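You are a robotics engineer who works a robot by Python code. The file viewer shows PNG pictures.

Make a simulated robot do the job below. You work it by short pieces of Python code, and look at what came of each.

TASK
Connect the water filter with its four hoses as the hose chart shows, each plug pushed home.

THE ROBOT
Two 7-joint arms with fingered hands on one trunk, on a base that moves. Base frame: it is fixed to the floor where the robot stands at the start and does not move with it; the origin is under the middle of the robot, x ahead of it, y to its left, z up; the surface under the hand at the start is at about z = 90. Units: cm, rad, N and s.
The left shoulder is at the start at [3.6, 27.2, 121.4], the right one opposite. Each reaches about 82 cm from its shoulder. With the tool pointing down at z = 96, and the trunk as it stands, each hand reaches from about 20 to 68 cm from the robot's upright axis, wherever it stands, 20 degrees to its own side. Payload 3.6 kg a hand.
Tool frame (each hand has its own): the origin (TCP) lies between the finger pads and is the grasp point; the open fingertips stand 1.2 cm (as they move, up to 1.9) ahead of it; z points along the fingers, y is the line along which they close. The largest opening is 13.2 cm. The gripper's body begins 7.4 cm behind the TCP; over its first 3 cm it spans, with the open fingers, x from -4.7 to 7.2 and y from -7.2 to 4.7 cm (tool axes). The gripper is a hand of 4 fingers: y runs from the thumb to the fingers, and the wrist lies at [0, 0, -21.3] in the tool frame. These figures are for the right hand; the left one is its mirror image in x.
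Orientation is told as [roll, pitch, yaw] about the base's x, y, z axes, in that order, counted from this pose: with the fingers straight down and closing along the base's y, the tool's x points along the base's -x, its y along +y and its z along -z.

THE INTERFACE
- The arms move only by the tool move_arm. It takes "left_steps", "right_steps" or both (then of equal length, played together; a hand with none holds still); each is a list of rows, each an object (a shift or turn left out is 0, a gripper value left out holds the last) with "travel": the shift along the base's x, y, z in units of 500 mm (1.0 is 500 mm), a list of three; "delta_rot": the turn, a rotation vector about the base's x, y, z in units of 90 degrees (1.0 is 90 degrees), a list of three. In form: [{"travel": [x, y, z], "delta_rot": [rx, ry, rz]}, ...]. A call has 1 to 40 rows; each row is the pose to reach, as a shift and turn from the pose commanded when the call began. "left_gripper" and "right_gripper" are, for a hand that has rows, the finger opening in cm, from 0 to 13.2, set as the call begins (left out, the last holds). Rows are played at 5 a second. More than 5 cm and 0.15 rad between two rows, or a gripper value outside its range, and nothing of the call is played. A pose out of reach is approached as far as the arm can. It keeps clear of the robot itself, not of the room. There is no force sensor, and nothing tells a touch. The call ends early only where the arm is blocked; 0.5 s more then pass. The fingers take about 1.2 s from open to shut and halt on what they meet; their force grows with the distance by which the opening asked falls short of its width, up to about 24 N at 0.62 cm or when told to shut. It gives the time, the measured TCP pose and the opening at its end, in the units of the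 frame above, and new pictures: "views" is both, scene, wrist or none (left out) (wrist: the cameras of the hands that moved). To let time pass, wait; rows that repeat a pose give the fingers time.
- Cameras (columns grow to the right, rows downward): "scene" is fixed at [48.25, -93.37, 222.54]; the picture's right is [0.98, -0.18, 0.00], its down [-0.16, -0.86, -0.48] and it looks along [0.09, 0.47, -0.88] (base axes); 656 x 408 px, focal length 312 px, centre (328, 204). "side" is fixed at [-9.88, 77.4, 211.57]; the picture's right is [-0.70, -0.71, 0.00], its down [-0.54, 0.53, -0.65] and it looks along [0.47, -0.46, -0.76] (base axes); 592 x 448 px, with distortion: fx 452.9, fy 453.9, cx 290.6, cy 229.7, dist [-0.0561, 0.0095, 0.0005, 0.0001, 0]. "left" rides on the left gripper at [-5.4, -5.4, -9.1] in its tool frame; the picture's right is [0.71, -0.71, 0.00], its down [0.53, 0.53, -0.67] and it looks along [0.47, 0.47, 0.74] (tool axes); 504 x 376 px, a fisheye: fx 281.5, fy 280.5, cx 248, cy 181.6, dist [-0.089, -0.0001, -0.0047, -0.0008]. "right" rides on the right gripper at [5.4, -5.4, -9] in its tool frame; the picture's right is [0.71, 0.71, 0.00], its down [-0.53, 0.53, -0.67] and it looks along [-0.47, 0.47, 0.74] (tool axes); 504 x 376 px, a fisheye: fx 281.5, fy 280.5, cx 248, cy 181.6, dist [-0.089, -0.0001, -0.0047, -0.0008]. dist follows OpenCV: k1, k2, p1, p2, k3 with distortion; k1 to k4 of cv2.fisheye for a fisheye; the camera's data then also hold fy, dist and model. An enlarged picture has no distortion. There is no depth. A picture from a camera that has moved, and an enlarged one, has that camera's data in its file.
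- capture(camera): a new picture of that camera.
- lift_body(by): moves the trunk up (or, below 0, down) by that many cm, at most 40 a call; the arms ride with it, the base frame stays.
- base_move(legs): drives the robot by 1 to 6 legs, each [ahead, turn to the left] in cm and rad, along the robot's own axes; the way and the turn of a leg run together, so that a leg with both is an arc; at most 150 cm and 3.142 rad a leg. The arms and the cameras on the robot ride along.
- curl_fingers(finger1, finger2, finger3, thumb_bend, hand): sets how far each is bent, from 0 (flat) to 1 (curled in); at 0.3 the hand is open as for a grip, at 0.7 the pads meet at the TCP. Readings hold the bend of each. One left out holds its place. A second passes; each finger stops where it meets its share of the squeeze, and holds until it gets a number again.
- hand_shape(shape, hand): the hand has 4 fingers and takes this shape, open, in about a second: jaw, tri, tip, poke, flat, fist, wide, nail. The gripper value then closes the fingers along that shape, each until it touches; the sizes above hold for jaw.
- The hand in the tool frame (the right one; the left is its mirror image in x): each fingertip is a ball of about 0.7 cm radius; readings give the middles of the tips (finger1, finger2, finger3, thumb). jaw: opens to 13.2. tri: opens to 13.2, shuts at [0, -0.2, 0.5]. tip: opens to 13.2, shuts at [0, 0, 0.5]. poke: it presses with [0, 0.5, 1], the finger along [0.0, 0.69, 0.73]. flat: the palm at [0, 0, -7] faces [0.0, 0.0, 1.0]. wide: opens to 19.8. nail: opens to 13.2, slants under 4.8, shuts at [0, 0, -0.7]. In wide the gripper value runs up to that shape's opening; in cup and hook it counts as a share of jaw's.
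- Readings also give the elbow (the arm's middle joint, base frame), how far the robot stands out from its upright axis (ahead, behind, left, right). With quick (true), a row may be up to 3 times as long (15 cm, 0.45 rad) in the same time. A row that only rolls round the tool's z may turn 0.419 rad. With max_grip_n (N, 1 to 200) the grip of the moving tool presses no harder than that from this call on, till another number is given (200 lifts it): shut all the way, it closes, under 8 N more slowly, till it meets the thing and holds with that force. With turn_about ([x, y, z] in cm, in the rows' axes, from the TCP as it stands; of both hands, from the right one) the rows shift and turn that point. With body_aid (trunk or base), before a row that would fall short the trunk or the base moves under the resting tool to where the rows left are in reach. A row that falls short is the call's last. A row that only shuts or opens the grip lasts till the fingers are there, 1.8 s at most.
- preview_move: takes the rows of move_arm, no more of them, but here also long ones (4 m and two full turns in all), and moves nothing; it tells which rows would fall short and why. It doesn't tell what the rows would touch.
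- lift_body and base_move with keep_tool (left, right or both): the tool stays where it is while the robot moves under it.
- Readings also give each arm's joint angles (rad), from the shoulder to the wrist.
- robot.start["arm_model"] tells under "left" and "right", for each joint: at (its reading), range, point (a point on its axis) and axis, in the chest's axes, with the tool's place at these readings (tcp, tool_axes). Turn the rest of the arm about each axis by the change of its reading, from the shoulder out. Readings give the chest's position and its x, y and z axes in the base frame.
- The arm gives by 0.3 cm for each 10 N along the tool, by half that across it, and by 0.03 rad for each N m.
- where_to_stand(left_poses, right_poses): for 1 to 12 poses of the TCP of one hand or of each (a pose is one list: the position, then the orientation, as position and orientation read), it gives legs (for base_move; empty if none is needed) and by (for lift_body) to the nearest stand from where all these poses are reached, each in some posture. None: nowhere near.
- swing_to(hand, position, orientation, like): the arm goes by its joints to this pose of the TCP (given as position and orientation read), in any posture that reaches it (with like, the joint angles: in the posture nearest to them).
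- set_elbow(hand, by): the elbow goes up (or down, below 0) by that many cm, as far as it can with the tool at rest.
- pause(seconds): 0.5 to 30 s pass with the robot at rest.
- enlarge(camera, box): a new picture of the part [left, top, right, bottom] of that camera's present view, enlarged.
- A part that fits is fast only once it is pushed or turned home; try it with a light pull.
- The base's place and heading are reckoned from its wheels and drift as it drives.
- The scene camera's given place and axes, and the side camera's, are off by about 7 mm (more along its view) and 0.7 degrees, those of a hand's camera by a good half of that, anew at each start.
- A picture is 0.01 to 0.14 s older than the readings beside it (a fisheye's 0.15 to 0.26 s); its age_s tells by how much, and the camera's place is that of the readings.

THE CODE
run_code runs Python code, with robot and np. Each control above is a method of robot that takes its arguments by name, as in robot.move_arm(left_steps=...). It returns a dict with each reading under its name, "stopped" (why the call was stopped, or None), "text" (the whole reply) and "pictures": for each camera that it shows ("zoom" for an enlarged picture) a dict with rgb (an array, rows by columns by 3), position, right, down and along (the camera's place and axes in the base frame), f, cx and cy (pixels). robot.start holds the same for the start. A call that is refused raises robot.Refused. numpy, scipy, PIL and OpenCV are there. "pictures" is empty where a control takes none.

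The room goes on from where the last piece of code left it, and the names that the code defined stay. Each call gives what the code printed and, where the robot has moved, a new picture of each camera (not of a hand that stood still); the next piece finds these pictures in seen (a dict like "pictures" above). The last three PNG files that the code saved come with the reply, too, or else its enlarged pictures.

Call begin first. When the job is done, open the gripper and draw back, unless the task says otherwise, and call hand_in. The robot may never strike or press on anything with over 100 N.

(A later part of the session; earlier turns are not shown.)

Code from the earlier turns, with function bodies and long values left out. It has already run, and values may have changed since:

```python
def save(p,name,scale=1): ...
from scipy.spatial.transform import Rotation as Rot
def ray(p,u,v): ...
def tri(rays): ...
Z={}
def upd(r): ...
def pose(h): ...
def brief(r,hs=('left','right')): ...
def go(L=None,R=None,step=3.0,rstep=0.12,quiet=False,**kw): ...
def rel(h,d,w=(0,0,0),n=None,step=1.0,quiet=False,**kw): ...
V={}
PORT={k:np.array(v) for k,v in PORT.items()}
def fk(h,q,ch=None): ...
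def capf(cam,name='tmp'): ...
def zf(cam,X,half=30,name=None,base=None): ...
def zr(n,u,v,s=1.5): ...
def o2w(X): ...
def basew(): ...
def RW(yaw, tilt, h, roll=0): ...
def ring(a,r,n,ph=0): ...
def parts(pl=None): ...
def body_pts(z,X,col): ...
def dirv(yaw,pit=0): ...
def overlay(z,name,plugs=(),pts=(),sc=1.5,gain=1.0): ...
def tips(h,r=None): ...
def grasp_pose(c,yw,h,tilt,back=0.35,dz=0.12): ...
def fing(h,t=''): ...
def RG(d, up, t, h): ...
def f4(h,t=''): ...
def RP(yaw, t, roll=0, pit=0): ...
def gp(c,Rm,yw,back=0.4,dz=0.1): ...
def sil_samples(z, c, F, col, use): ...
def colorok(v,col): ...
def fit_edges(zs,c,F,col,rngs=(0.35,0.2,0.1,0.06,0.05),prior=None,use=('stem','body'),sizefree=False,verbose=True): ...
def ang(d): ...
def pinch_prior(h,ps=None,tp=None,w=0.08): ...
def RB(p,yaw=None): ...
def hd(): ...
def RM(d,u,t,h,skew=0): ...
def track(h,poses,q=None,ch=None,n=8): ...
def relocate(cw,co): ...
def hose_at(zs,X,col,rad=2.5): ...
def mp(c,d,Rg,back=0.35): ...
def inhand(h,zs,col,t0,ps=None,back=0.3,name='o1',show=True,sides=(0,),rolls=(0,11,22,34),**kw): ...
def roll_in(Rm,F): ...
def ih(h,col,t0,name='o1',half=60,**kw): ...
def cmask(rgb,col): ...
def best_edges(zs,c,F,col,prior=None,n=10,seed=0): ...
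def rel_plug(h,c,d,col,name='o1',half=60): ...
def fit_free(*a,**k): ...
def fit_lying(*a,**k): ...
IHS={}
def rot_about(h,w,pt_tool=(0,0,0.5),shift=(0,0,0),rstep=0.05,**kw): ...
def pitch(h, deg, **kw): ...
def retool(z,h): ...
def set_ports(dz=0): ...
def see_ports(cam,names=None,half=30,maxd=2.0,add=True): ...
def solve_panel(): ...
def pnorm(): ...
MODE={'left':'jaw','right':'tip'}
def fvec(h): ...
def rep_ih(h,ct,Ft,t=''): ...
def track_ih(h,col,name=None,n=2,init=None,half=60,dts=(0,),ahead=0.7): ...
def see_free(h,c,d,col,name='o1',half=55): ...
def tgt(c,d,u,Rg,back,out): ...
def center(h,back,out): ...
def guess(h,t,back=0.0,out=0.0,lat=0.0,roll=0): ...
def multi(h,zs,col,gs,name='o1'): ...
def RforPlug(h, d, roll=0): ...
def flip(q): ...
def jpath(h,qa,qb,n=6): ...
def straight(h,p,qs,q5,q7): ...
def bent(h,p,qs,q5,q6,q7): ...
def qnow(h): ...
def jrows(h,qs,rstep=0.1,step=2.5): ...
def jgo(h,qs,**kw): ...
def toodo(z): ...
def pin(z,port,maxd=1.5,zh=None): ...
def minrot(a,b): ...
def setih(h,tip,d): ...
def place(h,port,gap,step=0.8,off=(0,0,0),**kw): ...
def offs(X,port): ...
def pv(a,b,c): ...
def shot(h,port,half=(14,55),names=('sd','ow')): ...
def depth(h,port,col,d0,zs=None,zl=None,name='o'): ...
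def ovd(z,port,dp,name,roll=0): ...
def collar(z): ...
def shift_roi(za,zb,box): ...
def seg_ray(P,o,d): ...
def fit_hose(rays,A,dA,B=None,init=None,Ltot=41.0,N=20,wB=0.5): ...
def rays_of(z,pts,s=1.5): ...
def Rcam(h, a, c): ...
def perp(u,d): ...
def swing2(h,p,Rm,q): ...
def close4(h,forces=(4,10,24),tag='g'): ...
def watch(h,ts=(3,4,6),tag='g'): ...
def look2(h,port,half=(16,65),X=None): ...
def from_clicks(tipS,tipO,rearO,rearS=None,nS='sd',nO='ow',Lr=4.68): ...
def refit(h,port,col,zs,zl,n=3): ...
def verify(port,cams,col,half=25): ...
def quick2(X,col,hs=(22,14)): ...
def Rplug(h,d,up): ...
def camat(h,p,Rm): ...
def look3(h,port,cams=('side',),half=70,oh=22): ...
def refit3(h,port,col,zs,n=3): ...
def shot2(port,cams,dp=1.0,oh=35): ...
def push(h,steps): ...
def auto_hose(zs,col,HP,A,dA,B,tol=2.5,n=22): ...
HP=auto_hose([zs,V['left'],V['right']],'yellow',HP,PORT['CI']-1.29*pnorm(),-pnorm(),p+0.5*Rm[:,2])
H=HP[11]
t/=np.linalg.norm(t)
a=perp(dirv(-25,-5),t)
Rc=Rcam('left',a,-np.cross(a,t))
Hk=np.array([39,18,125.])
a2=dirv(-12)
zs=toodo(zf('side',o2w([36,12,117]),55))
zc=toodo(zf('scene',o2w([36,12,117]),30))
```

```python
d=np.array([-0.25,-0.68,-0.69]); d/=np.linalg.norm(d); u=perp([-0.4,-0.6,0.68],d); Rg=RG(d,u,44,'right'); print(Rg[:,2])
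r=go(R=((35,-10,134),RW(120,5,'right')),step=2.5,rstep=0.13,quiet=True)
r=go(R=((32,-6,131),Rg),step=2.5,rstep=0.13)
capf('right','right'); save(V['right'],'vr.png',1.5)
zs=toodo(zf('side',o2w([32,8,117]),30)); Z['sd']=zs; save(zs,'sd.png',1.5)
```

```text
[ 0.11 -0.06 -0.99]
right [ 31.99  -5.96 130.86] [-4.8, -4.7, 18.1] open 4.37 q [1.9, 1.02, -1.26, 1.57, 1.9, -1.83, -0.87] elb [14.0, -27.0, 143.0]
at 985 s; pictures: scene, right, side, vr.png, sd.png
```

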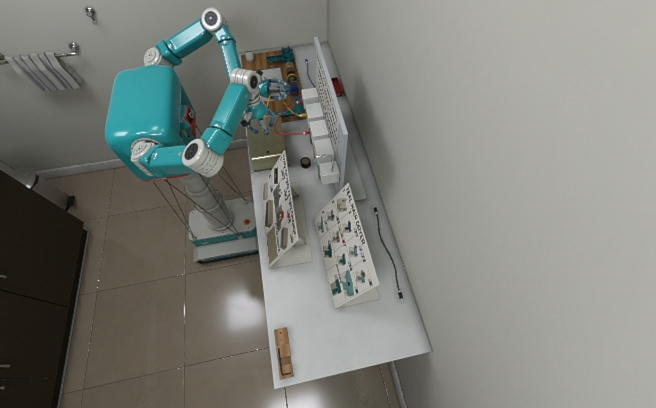

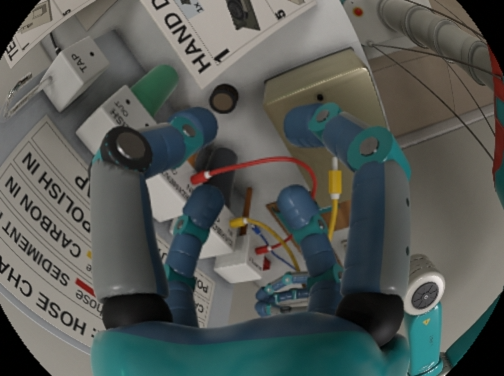

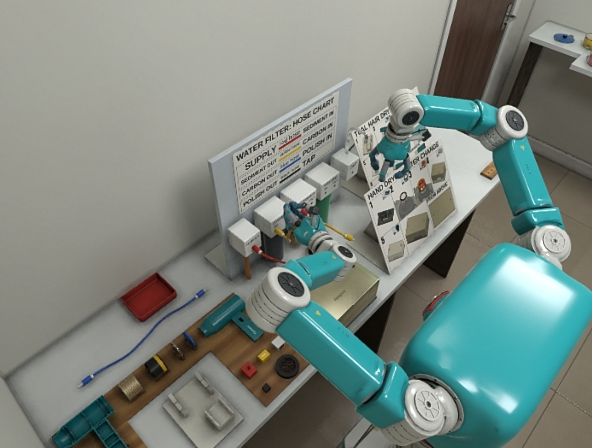

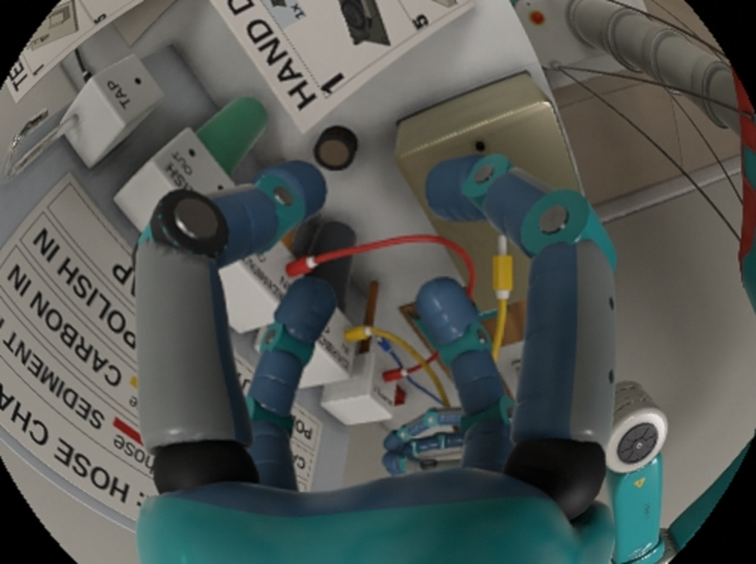

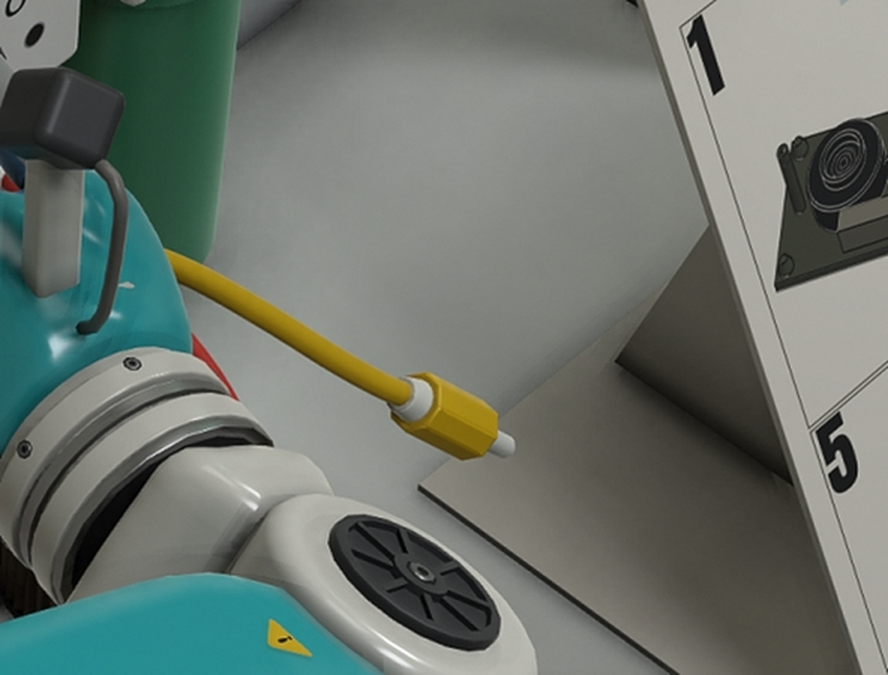

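```python
X,miss=tri([zr('sd',448,417),ray(V['right'],503/1.5,273/1.5)]); print(X,miss)
zr_=retool(zf('right',X,22),'right'); zs=toodo(zf('side',o2w(X),12))
c2,F2=fit_free([zs,zr_],X,d,'yellow'); c,F,inl=best_edges([zs,zr_],c2,F2,'yellow',n=2); d=F[:,0]; print(c,d,inl)
u=perp([-0.5,-0.6,0.62],d); Rg=RG(d,u,44,'right'); pg=tgt(c,d,u,Rg,0.35,0.18); print(u,Rg[:,2])
Ri=RG(pnorm(),[0,0,1],72,'right'); pi_=PORT['SO']-8*pnorm()+[0,0,3]
track('right',[(pg+6*u,Rg),(pg,Rg),(pg+[4,-1,1],Rot.from_rotvec(0.5*Rot.from_matrix(Ri@Rg.T).as_rotvec()).as_matrix()@Rg),(pi_,Ri)])
print(fk('left',qnow('left'))[2].round())
```

```text
[ 30.82   9.22 116.26] [0.07064326880290225, 0.07064326880291817]
plug [ 30.68   9.19 116.18] dir [-0.2  -0.6  -0.77] af 1.448 L 2.550 rms 0.123
[ 30.68   9.2  116.24] [-0.26 -0.63 -0.73] 82
[-0.49 -0.57  0.66] [ 0.17 -0.03 -0.99]
right [ 27.7   5.9 121.1] [ 2.    0.82 -1.53  1.83  1.89 -1.42 -0.4 ] err 0.0 margin 0.23 elbow [ 16. -21. 145.] wrist [ 24.   6. 142.]
right [ 30.6   9.3 117.1] [ 1.96  0.67 -1.58  1.69  1.84 -1.35 -0.42] err 0.0 margin 0.58 elbow [ 18. -17. 143.] wrist [ 27.  10. 138.]
right [ 34.6   8.3 118.1] [ 2.14  0.49 -1.82  1.79  1.4  -1.44 -1.03] err 0.0 margin 0.54 elbow [ 16. -10. 146.] wrist [ 21.  15. 133.]
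right [ 43.5   2.2 112.9] [ 1.92  0.66 -2.14  1.99  0.32 -1.27 -1.57] err 0.0 margin 0.40 elbow [ 19. -18. 140.] wrist [ 23.   2. 120.]
[[-13.  36. 127.]
 [-11.  42. 129.]
 [ -3.  45. 133.]
 [ 18.  48. 141.]
 [ 21.  40. 137.]
 [ 23.  24. 126.]
 [ 28.  23. 126.]]
at 985 s; pictures: 1262_zoom.png, 1264_zoom.png
```

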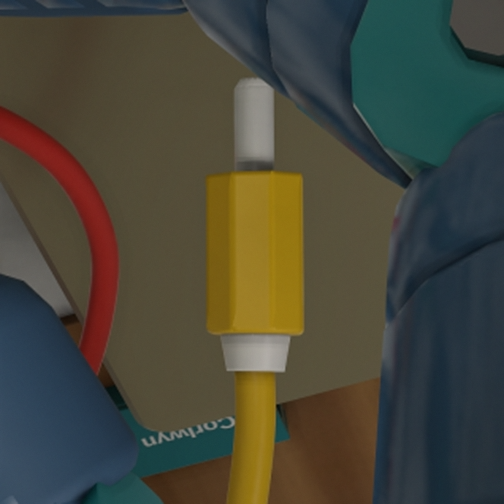

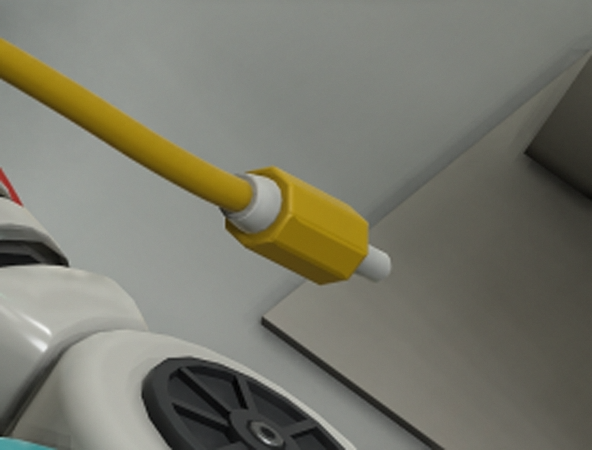

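```python
u=perp([-0.3,-0.7,0.65],d); Rg=RG(d,u,41,'right'); pg=tgt(c,d,u,Rg,0.35,0.18); print(u,Rg[:,2])
r=go(R=(pg+9*u,Rg),step=2.5,quiet=True)
r=go(R=(pg+3.5*u,Rg),step=1.5)
cm,Fm=see_free('right',c,d,'yellow')
center('right',0.35,0.18)
cm,Fm=see_free('right',cm,Fm[:,0],'yellow')
e=center('right',0.35,0.18); print(e)
```

```text
[-0.29 -0.67  0.68] [ 0.05  0.1  -0.99]
right [ 29.68   6.94 119.52] [4.5, -4.7, 21.7] open 4.37 q [1.77, 0.79, -1.3, 1.7, 1.87, -1.5, -0.66] elb [18.0, -22.0, 139.0]
plug [ 30.94   9.29 116.48] dir [-0.3  -0.65 -0.7 ] af 1.450 L 2.550 rms 0.052
right mask tilt 37.8 side 1.4 | back -0.09 out 3.63 lat -0.23 | roll 16 tip [-0.11 -0.11  5.1 ]
right edge 78 tilt 41.0 side 0.2 | back 0.09 out 3.77 lat -0.21 | roll 17 tip [-0.29  0.01  5.32]
plug [ 31.     9.34 116.4 ] dir [-0.28 -0.63 -0.72] af 1.450 L 2.550 rms 0.063
right mask tilt 39.8 side 0.4 | back 0.33 out 0.38 lat -0.08 | roll 1 tip [ 1.55 -1.63  2.86]
right edge 60 tilt 46.6 side -0.2 | back 0.35 out 0.53 lat -0.07 | roll 7 tip [ 1.25 -1.37  3.23]
[ 0.14  0.15 -0.16]
at 992 s; pictures: scene, right, side, o1.png
```

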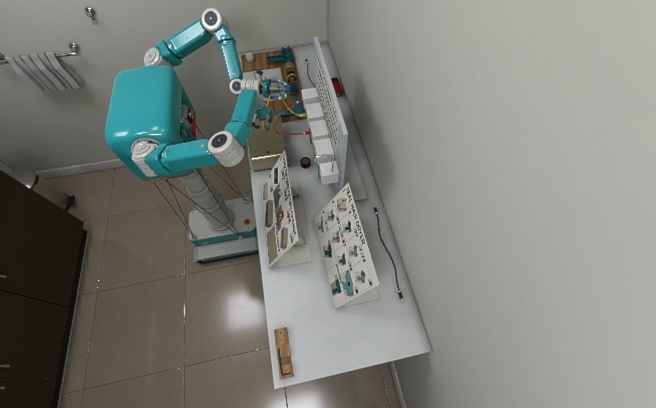

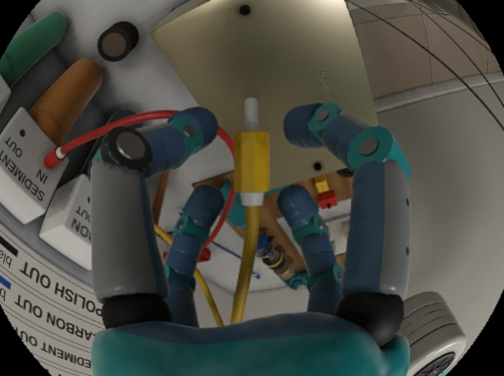

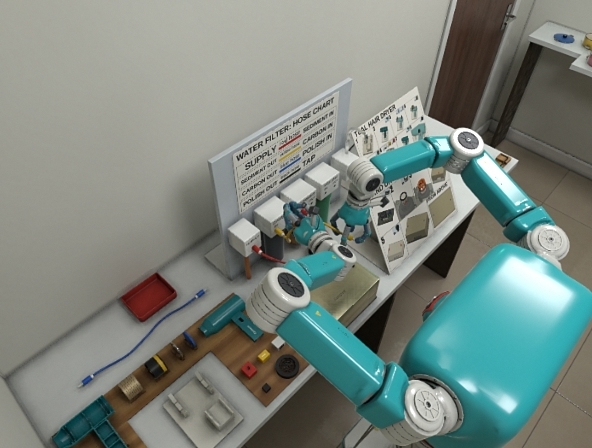

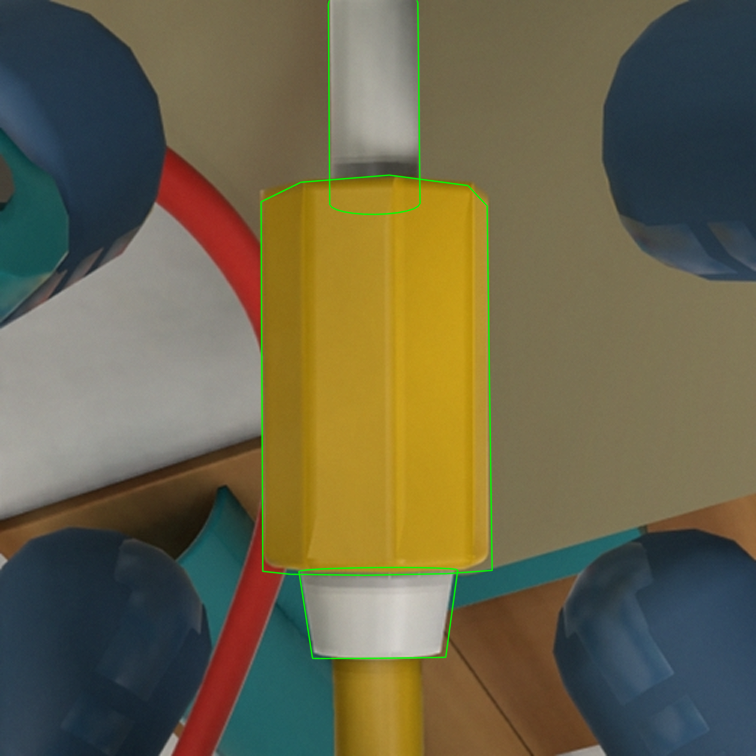

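```python
p,Rm=pose('right'); ct,Ft=IHS['right']; cp=p+Rm@ct
zo=retool(zf('right',cp+0.3*Rm@Ft[:,0],70),'right'); zs=toodo(zf('side',o2w(cp),14))
for use in ([zo],[zo,zs]):
    c,F,inl=best_edges(use,cp,Rm@Ft,'yellow',n=4); rep_ih('right',Rm.T@(c-p),Rm.T@F,'inl %d'%inl)
overlay(zs,'o1',[(c,F)],pts=tips('right')); overlay(zo,'o2',[(c,F)])
```

```text
right inl 77 tilt 40.4 side 0.0 | back 0.32 out 0.15 lat 0.02 | roll 44 tip [ 1.68 -1.66  2.71]
right inl 97 tilt 39.4 side 0.5 | back 0.31 out 0.02 lat -0.00 | roll 25 tip [ 1.76 -1.73  2.56]
at 992 s; pictures: o1.png, o2.png
```

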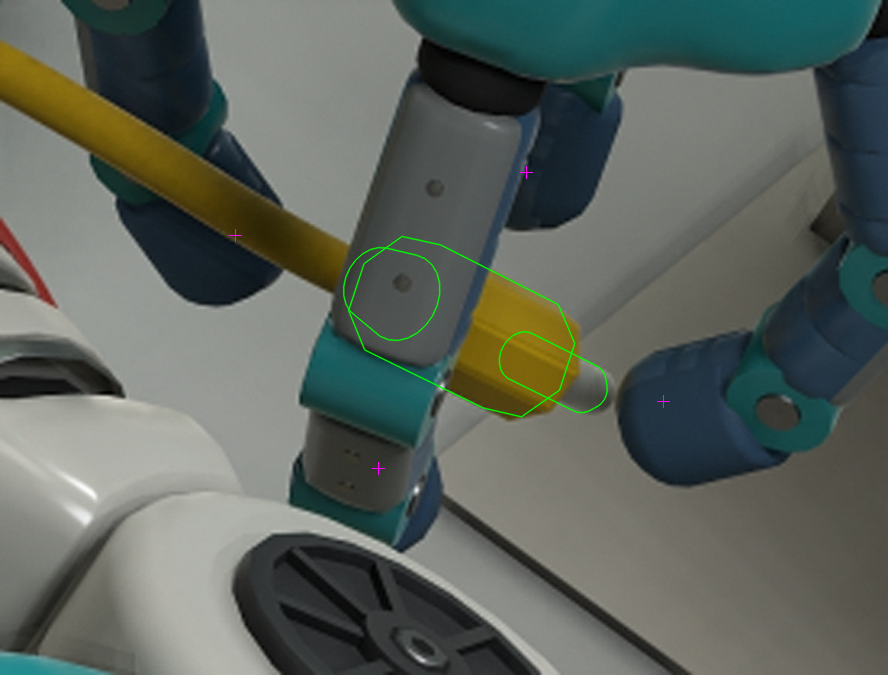

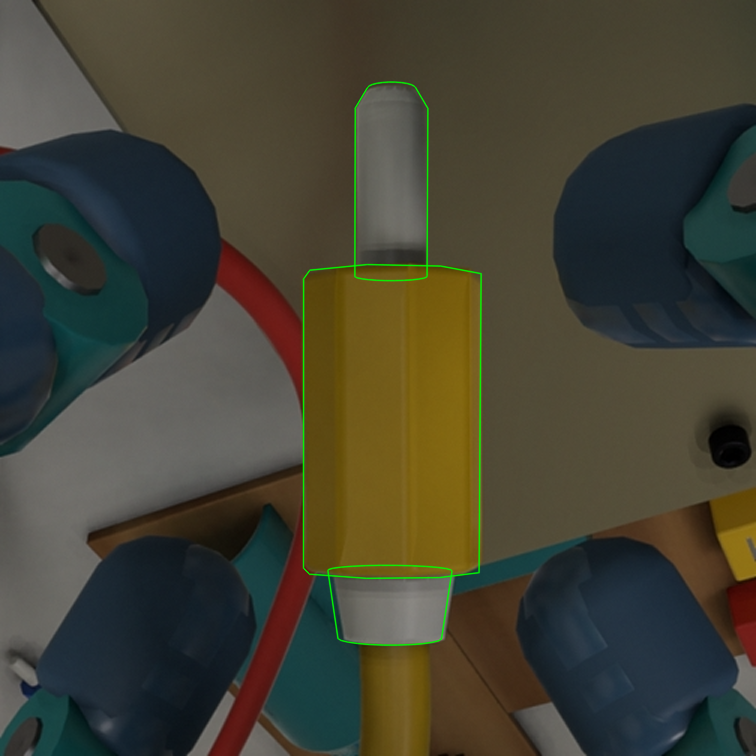

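```python
IHS['right']=(Rm.T@(c-p),Rm.T@F); print(center('right',0.35,0.18))
close4('right'); watch('right',(2,3,4),'g2')
```

```text
[-0.03 -0.08  0.14]
4 N open 1.39 [0.65, 0.64, 0.67, 0.67] [[1.64, 0.0, 0.52], [0.0, 1.72, 0.49], [-1.2, 0.07, 0.53], [-0.01, -1.12, 0.45]]
10 N open 1.41 [0.67, 0.65, 0.68, 0.67] [[1.37, 0.02, 0.41], [0.03, 1.66, 0.5], [-0.95, 0.02, 0.44], [-0.03, -0.91, 0.4]]
24 N open 1.42 [0.68, 0.65, 0.7, 0.67] [[1.27, -0.01, 0.25], [0.05, 1.57, 0.42], [-0.88, -0.06, 0.33], [0.03, -0.74, 0.34]]
t=1000 open 1.4 [0.69, 0.65, 0.7, 0.68] [[1.21, 0.03, 0.16], [0.05, 1.57, 0.42], [-0.83, 0.06, 0.34], [0.03, -0.56, 0.33]]
t=1003 open 1.36 [0.69, 0.65, 0.7, 0.68] [[1.13, 0.02, 0.18], [-0.1, 1.68, 0.42], [-0.83, 0.06, 0.34], [0.03, -0.56, 0.33]]
t=1007 open 1.41 [0.69, 0.65, 0.7, 0.68] [[1.2, 0.02, 0.26], [-0.03, 1.58, 0.42], [-0.83, 0.06, 0.34], [0.03, -0.68, 0.3]]
at 1007 s; pictures: scene, right, side, g.png, g2.png
```

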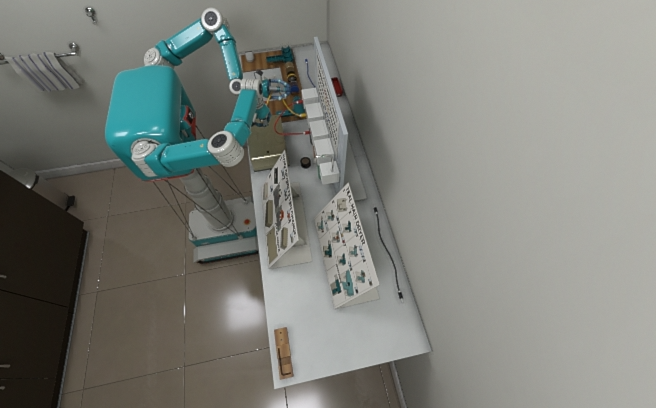

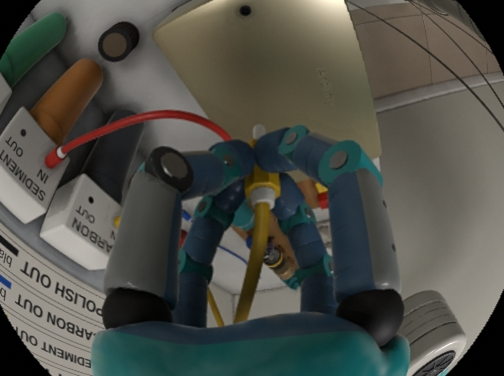

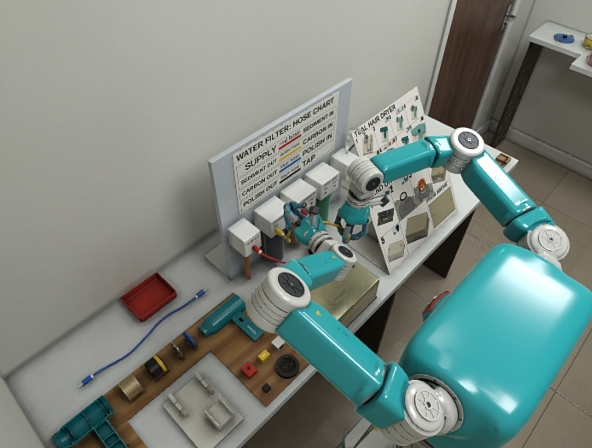

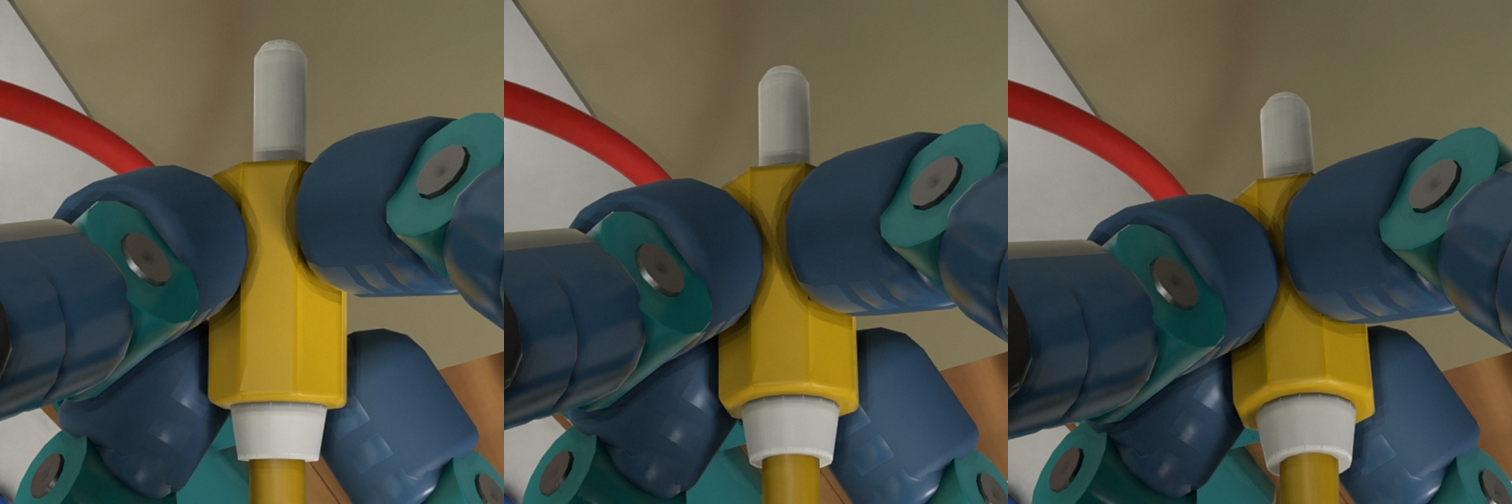

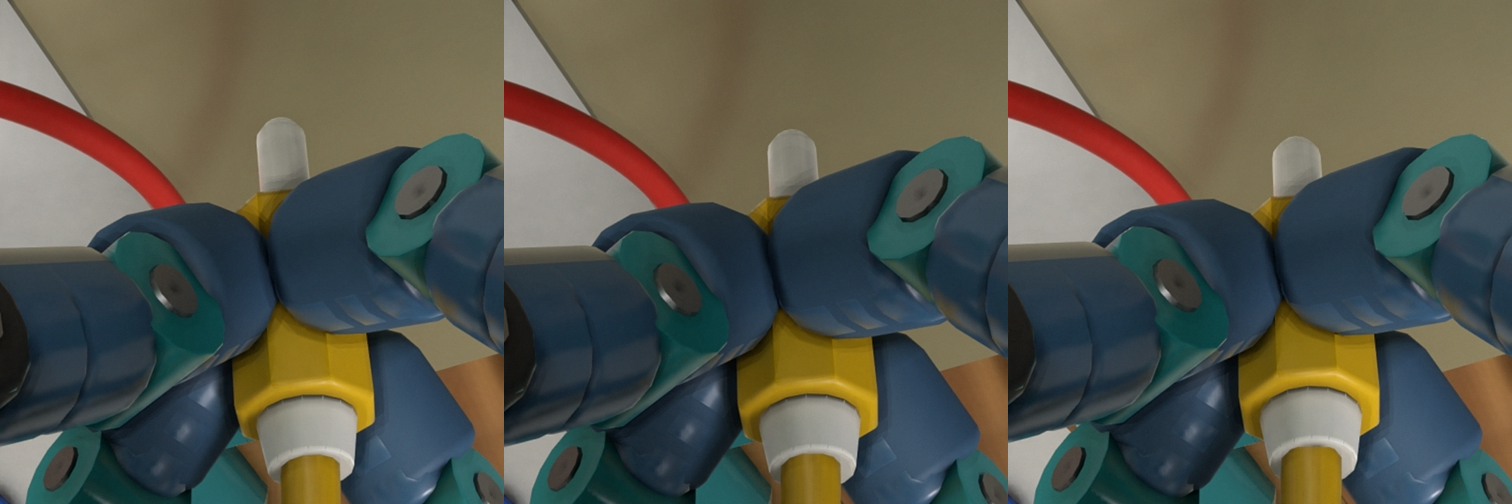

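```python
rel('left',(0,0,0),n=4,left_gripper=8.0,max_grip_n=24,quiet=True)
r=go(L=((39,24,122),Rcam('left',dirv(-35,-30),[0,0,1])),step=0.8,rstep=0.06,quiet=True)
r=go(L=((34,30,122),Rcam('left',dirv(-35,-35),[0,0,1])),step=0.8,rstep=0.06)
f4('right')
```

```text
left [ 40.32  21.95 121.29] [-60.2, -37.0, 30.9] open 8.13 q [1.95, 1.02, -1.92, 2.03, 0.23, -0.45, -1.99] elb [12.0, 58.0, 143.0]
STOPPED stopped in row 2 (left hand): the arm was blocked; the commanded pose is now the measured one
 open 1.34 [0.71, 0.61, 0.7, 0.68] [[0.84, -0.03, 0.13], [0.0, 2.13, 0.67], [-0.86, 0.1, 0.45], [0.04, -0.1, -0.04]]
at 1015 s; pictures: scene, right, left, side
```

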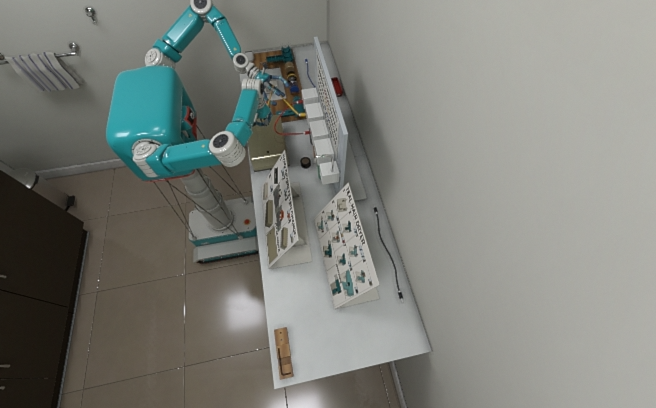

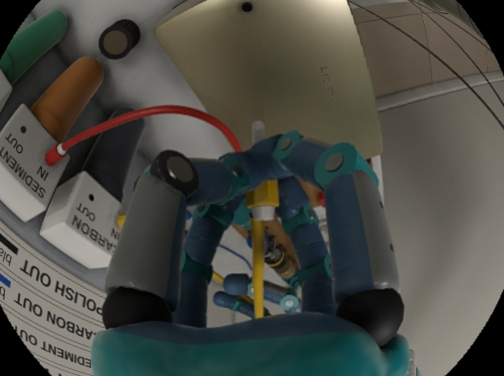

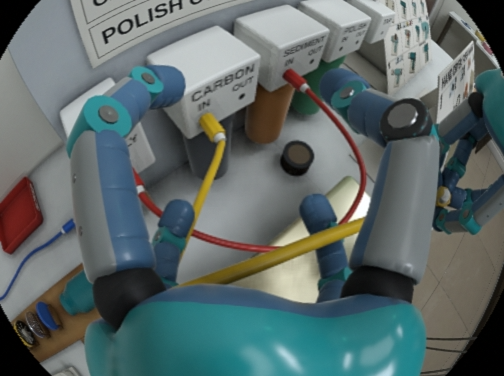

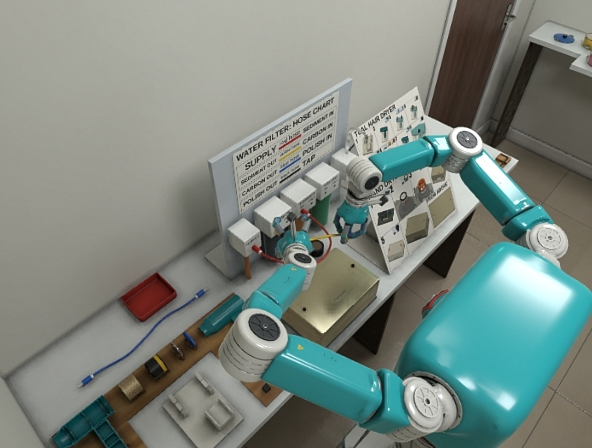

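```python
r=go(L=((42.5,18.5,118.5),Rcam('left',dirv(-35,-40),[0,0,1])),step=0.8,rstep=0.06)
f4('right')
zs=toodo(zf('side',o2w([38,16,117]),50)); save(zs,'sd.png',1.3)
zc=toodo(zf('scene',o2w([38,16,117]),28)); save(zc,'sc.png',1.3)
```

```text
left [ 41.56  19.59 118.84] [-36.4, -32.9, 21.3] open 8.02 q [2.39, 0.56, -2.42, 1.78, 0.86, -0.14, -2.09] elb [11.0, 42.0, 152.0]
 open 1.26 [0.71, 0.61, 0.7, 0.69] [[0.84, -0.03, 0.13], [0.05, 2.04, 0.63], [-0.86, 0.1, 0.45], [0.08, -0.25, -0.06]]
at 1017 s; pictures: scene, right, left, side, sd.png, sc.png
```

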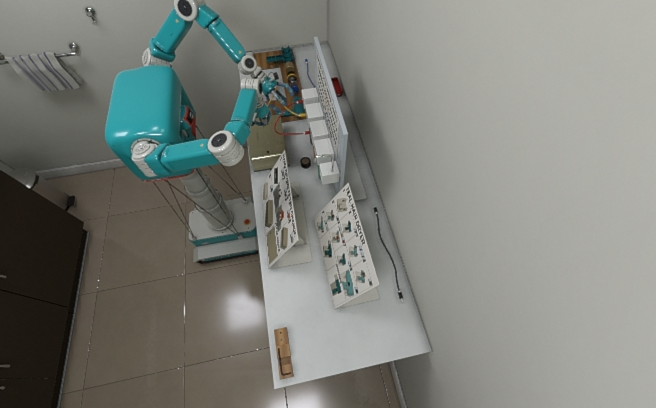

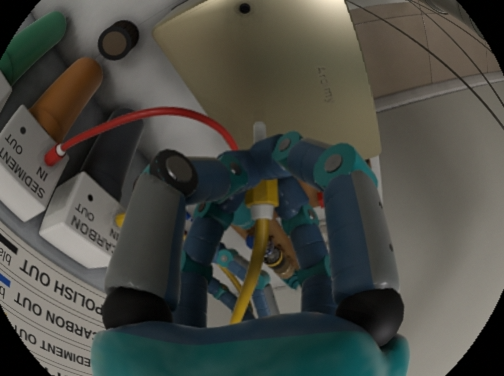

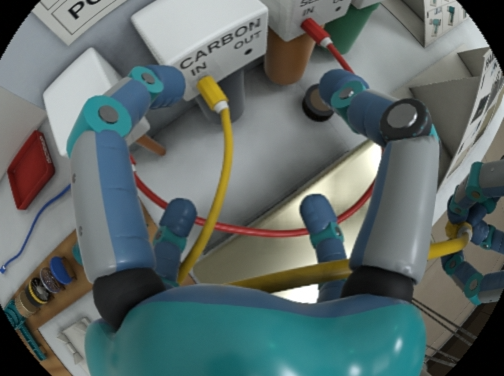

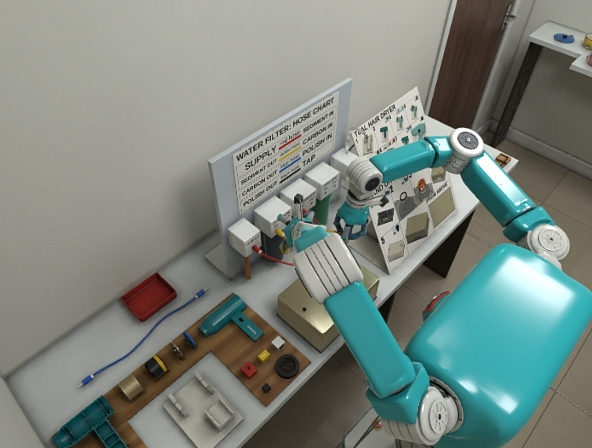

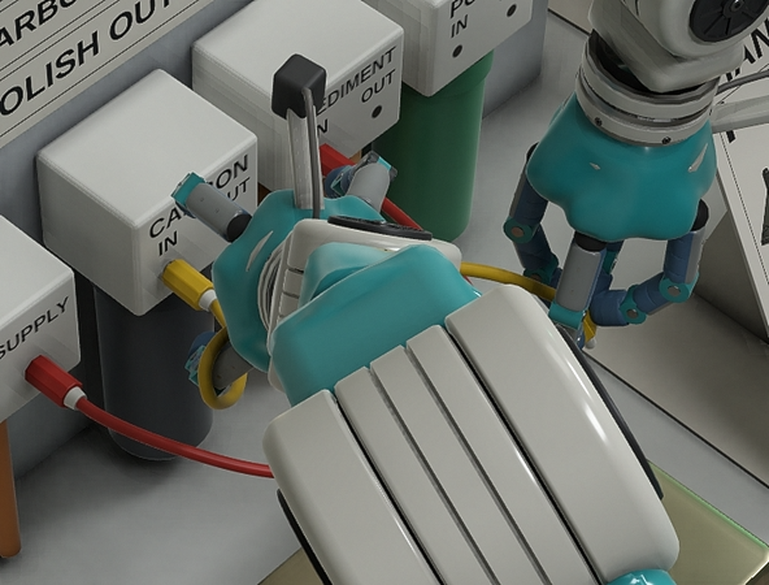

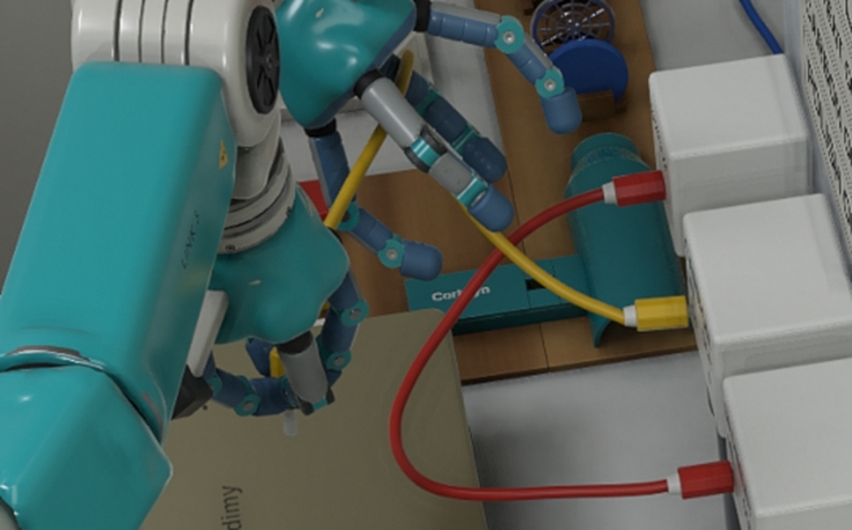

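```python
upd(robot.hand_shape(shape='flat',hand='left')); f4('left')
r=upd(robot.set_elbow(hand='left',by=-14)); brief(r,['left'])
r=go(L=((41,19,117.5),Rcam('left',dirv(-35,-66),[0.8,-0.5,0.3])),step=0.8,rstep=0.05)
f4('right')
zs=toodo(zf('side',o2w([38,16,117]),50)); save(zs,'sd.png',1.3)
zc=toodo(zf('scene',o2w([38,16,117]),28)); save(zc,'sc.png',1.3)
```

```text
open 0.0 [0.58, 0.56, 0.58, 0.73] [[-1.99, 0.0, 1.29], [0.05, 2.45, 1.33], [1.98, -0.04, 1.3], [-0.03, 1.87, -0.46]]
left [ 41.53  19.61 118.87] [-36.0, -32.9, 21.2] open 12.64 q [1.78, 0.84, -1.55, 1.79, 1.17, -0.8, -2.94] elb [16.0, 54.0, 139.0]
left [ 41.17  18.98 117.44] [-18.4, -15.5, 15.3] open 12.64 q [2.38, 0.39, -2.47, 1.4, -0.23, 0.58, -0.82] elb [12.0, 37.0, 150.0]
 open 1.33 [0.71, 0.62, 0.69, 0.69] [[0.84, -0.03, 0.13], [0.01, 2.0, 0.65], [-0.94, 0.04, 0.39], [0.08, -0.25, -0.06]]
at 1025 s; pictures: scene, left, side, sd.png, sc.png
```

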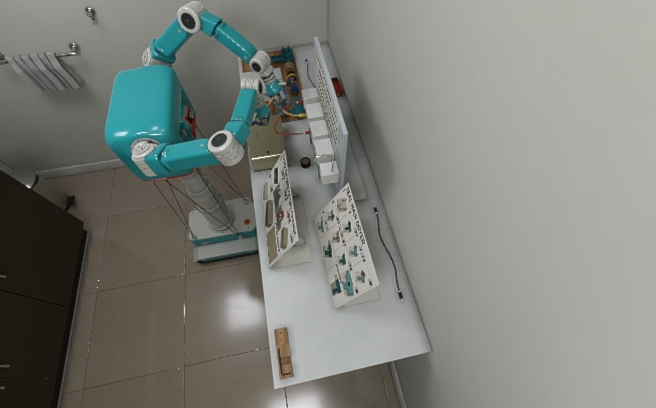

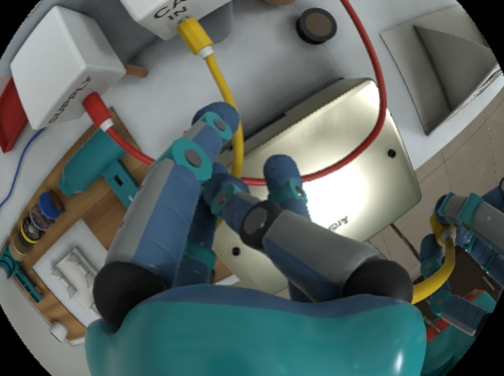

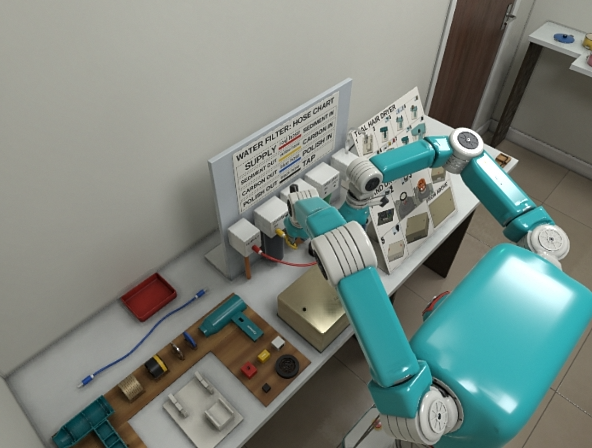

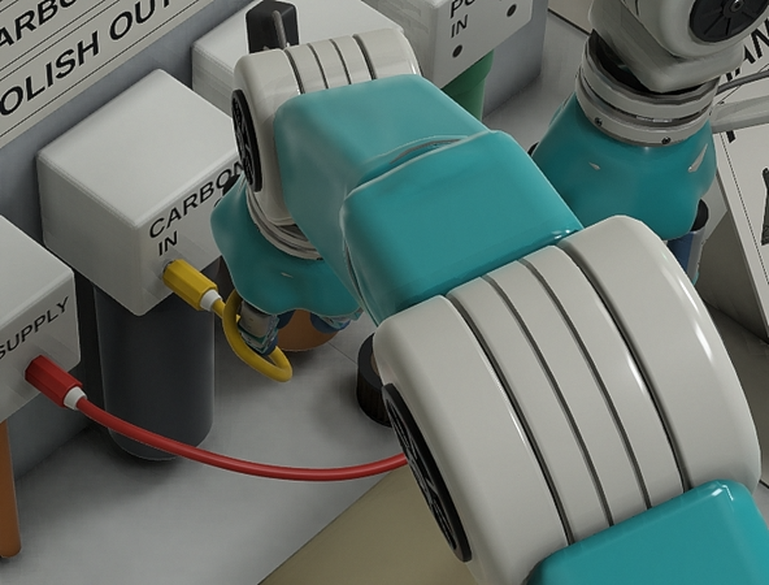

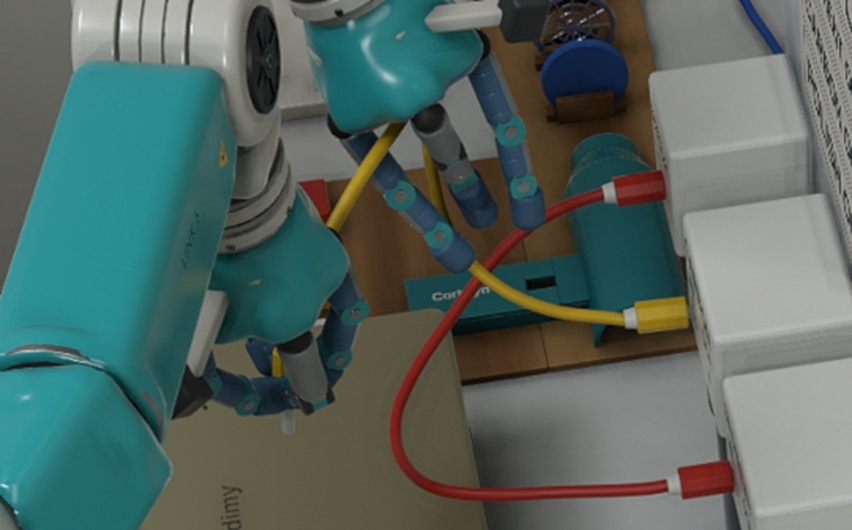

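```python
upd(robot.curl_fingers(hand='left',thumb_bend=0.42)); f4('left')
a=pose('left')[1][:,2]
rel('left',-3*a+[0.5,-0.5,0],step=0.5); f4('right')
zs=toodo(zf('side',o2w([38,16,117]),50)); save(zs,'sd.png',1.3)
zc=toodo(zf('scene',o2w([38,16,119]),28)); save(zc,'sc.png',1.3)
```

```text
open 0.79 [0.6, 0.59, 0.59, 0.31] [[-1.68, -0.02, 1.23], [0.0, 1.8, 1.29], [1.77, -0.02, 1.28], [-0.03, -1.48, 1.06]]
left [ 40.51  19.06 120.34] [-18.4, -15.5, 15.3] open 3.72 q [2.37, 0.48, -2.35, 1.42, -0.44, 0.66, -0.67] elb [12.0, 39.0, 151.0]
 open 1.33 [0.71, 0.62, 0.69, 0.69] [[0.84, -0.03, 0.13], [0.01, 2.0, 0.65], [-0.94, 0.04, 0.39], [0.08, -0.25, -0.06]]
at 1028 s; pictures: scene, left, side, sd.png, sc.png
```

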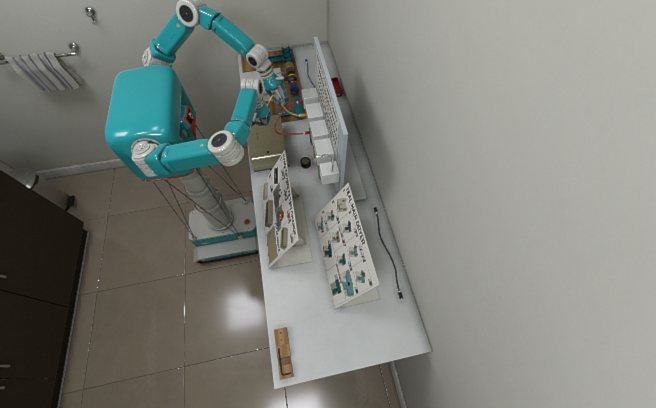

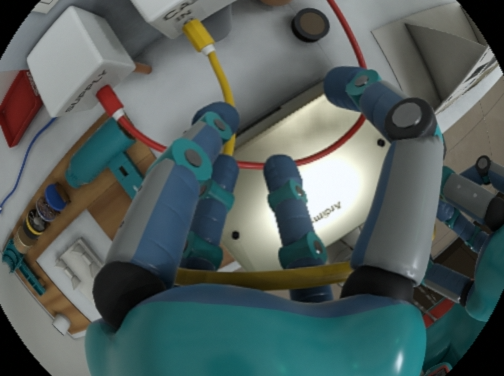

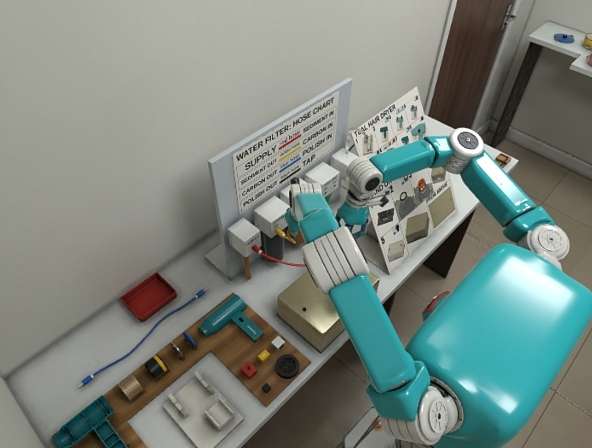

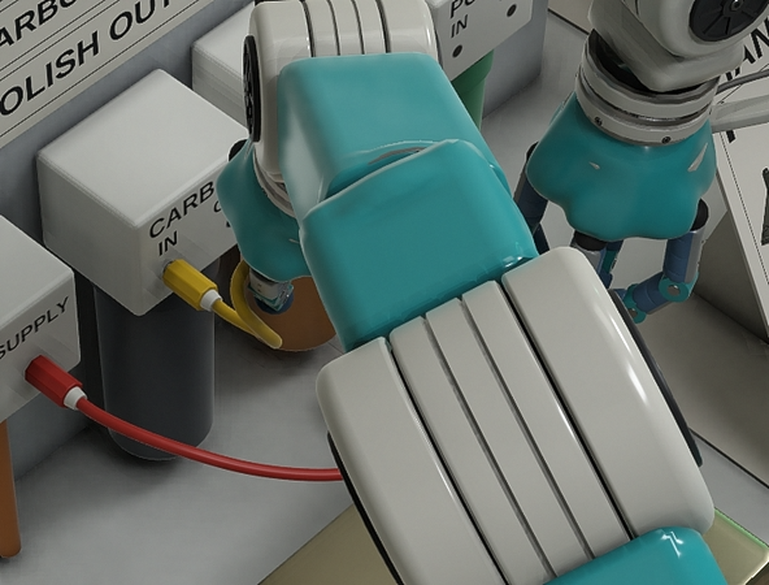

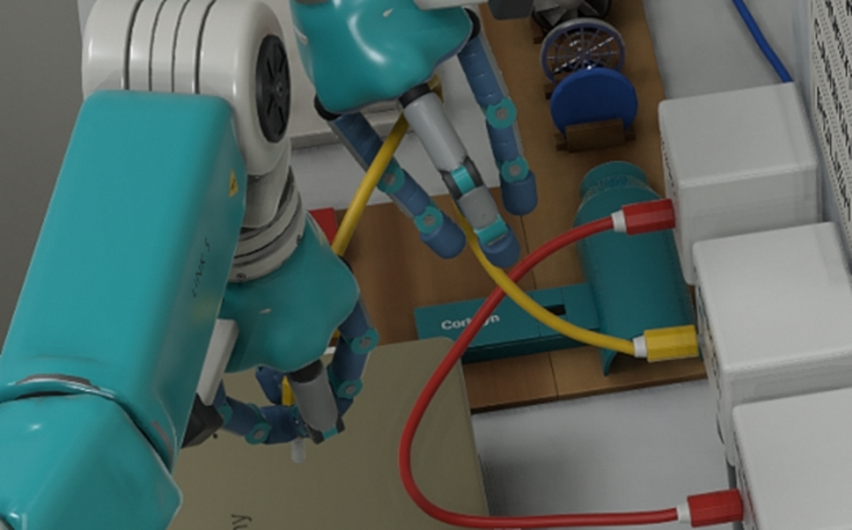

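```python
p,Rm=pose('left'); palm=p-7.4*Rm[:,2]; Rn=Rcam('left',dirv(-35,-88),[0.8,-0.57,0.1]); pr,Rr=pose('right')
r=go(L=(palm+7.4*Rn[:,2]+[0,-0.5,-1],Rn),R=(pr+[3,-1,-2],Rr),step=0.5,rstep=0.04)
upd(robot.curl_fingers(hand='left',finger1=0.45,finger2=0.5,finger3=0.45,thumb_bend=0.35)); f4('left'); f4('right')
zs=toodo(zf('side',o2w([38,16,117]),50)); save(zs,'sd.png',1.3)
zc=toodo(zf('scene',o2w([38,16,119]),28)); save(zc,'sc.png',1.3)
```

```text
left [ 38.37  20.21 118.69] [-1.8, -1.4, 9.6] open 3.76 q [2.22, 0.38, -2.21, 1.08, -0.51, 1.22, -0.72] elb [15.0, 37.0, 147.0]
right [ 34.04   8.7  115.7 ] [4.4, -4.6, 21.8] open 1.33 q [1.71, 0.67, -1.34, 1.5, 1.79, -1.47, -0.76] elb [20.0, -19.0, 136.0]
 open 6.07 [0.5, 0.49, 0.49, 0.37] [[-3.7, -0.02, 0.93], [0.11, 3.76, 1.15], [3.77, -0.03, 1.21], [0.03, -6.61, 0.56]]
 open 1.33 [0.71, 0.62, 0.69, 0.69] [[0.84, -0.03, 0.13], [0.01, 2.0, 0.65], [-0.94, 0.04, 0.39], [0.08, -0.25, -0.06]]
at 1032 s; pictures: scene, right, left, side, sd.png, sc.png
```

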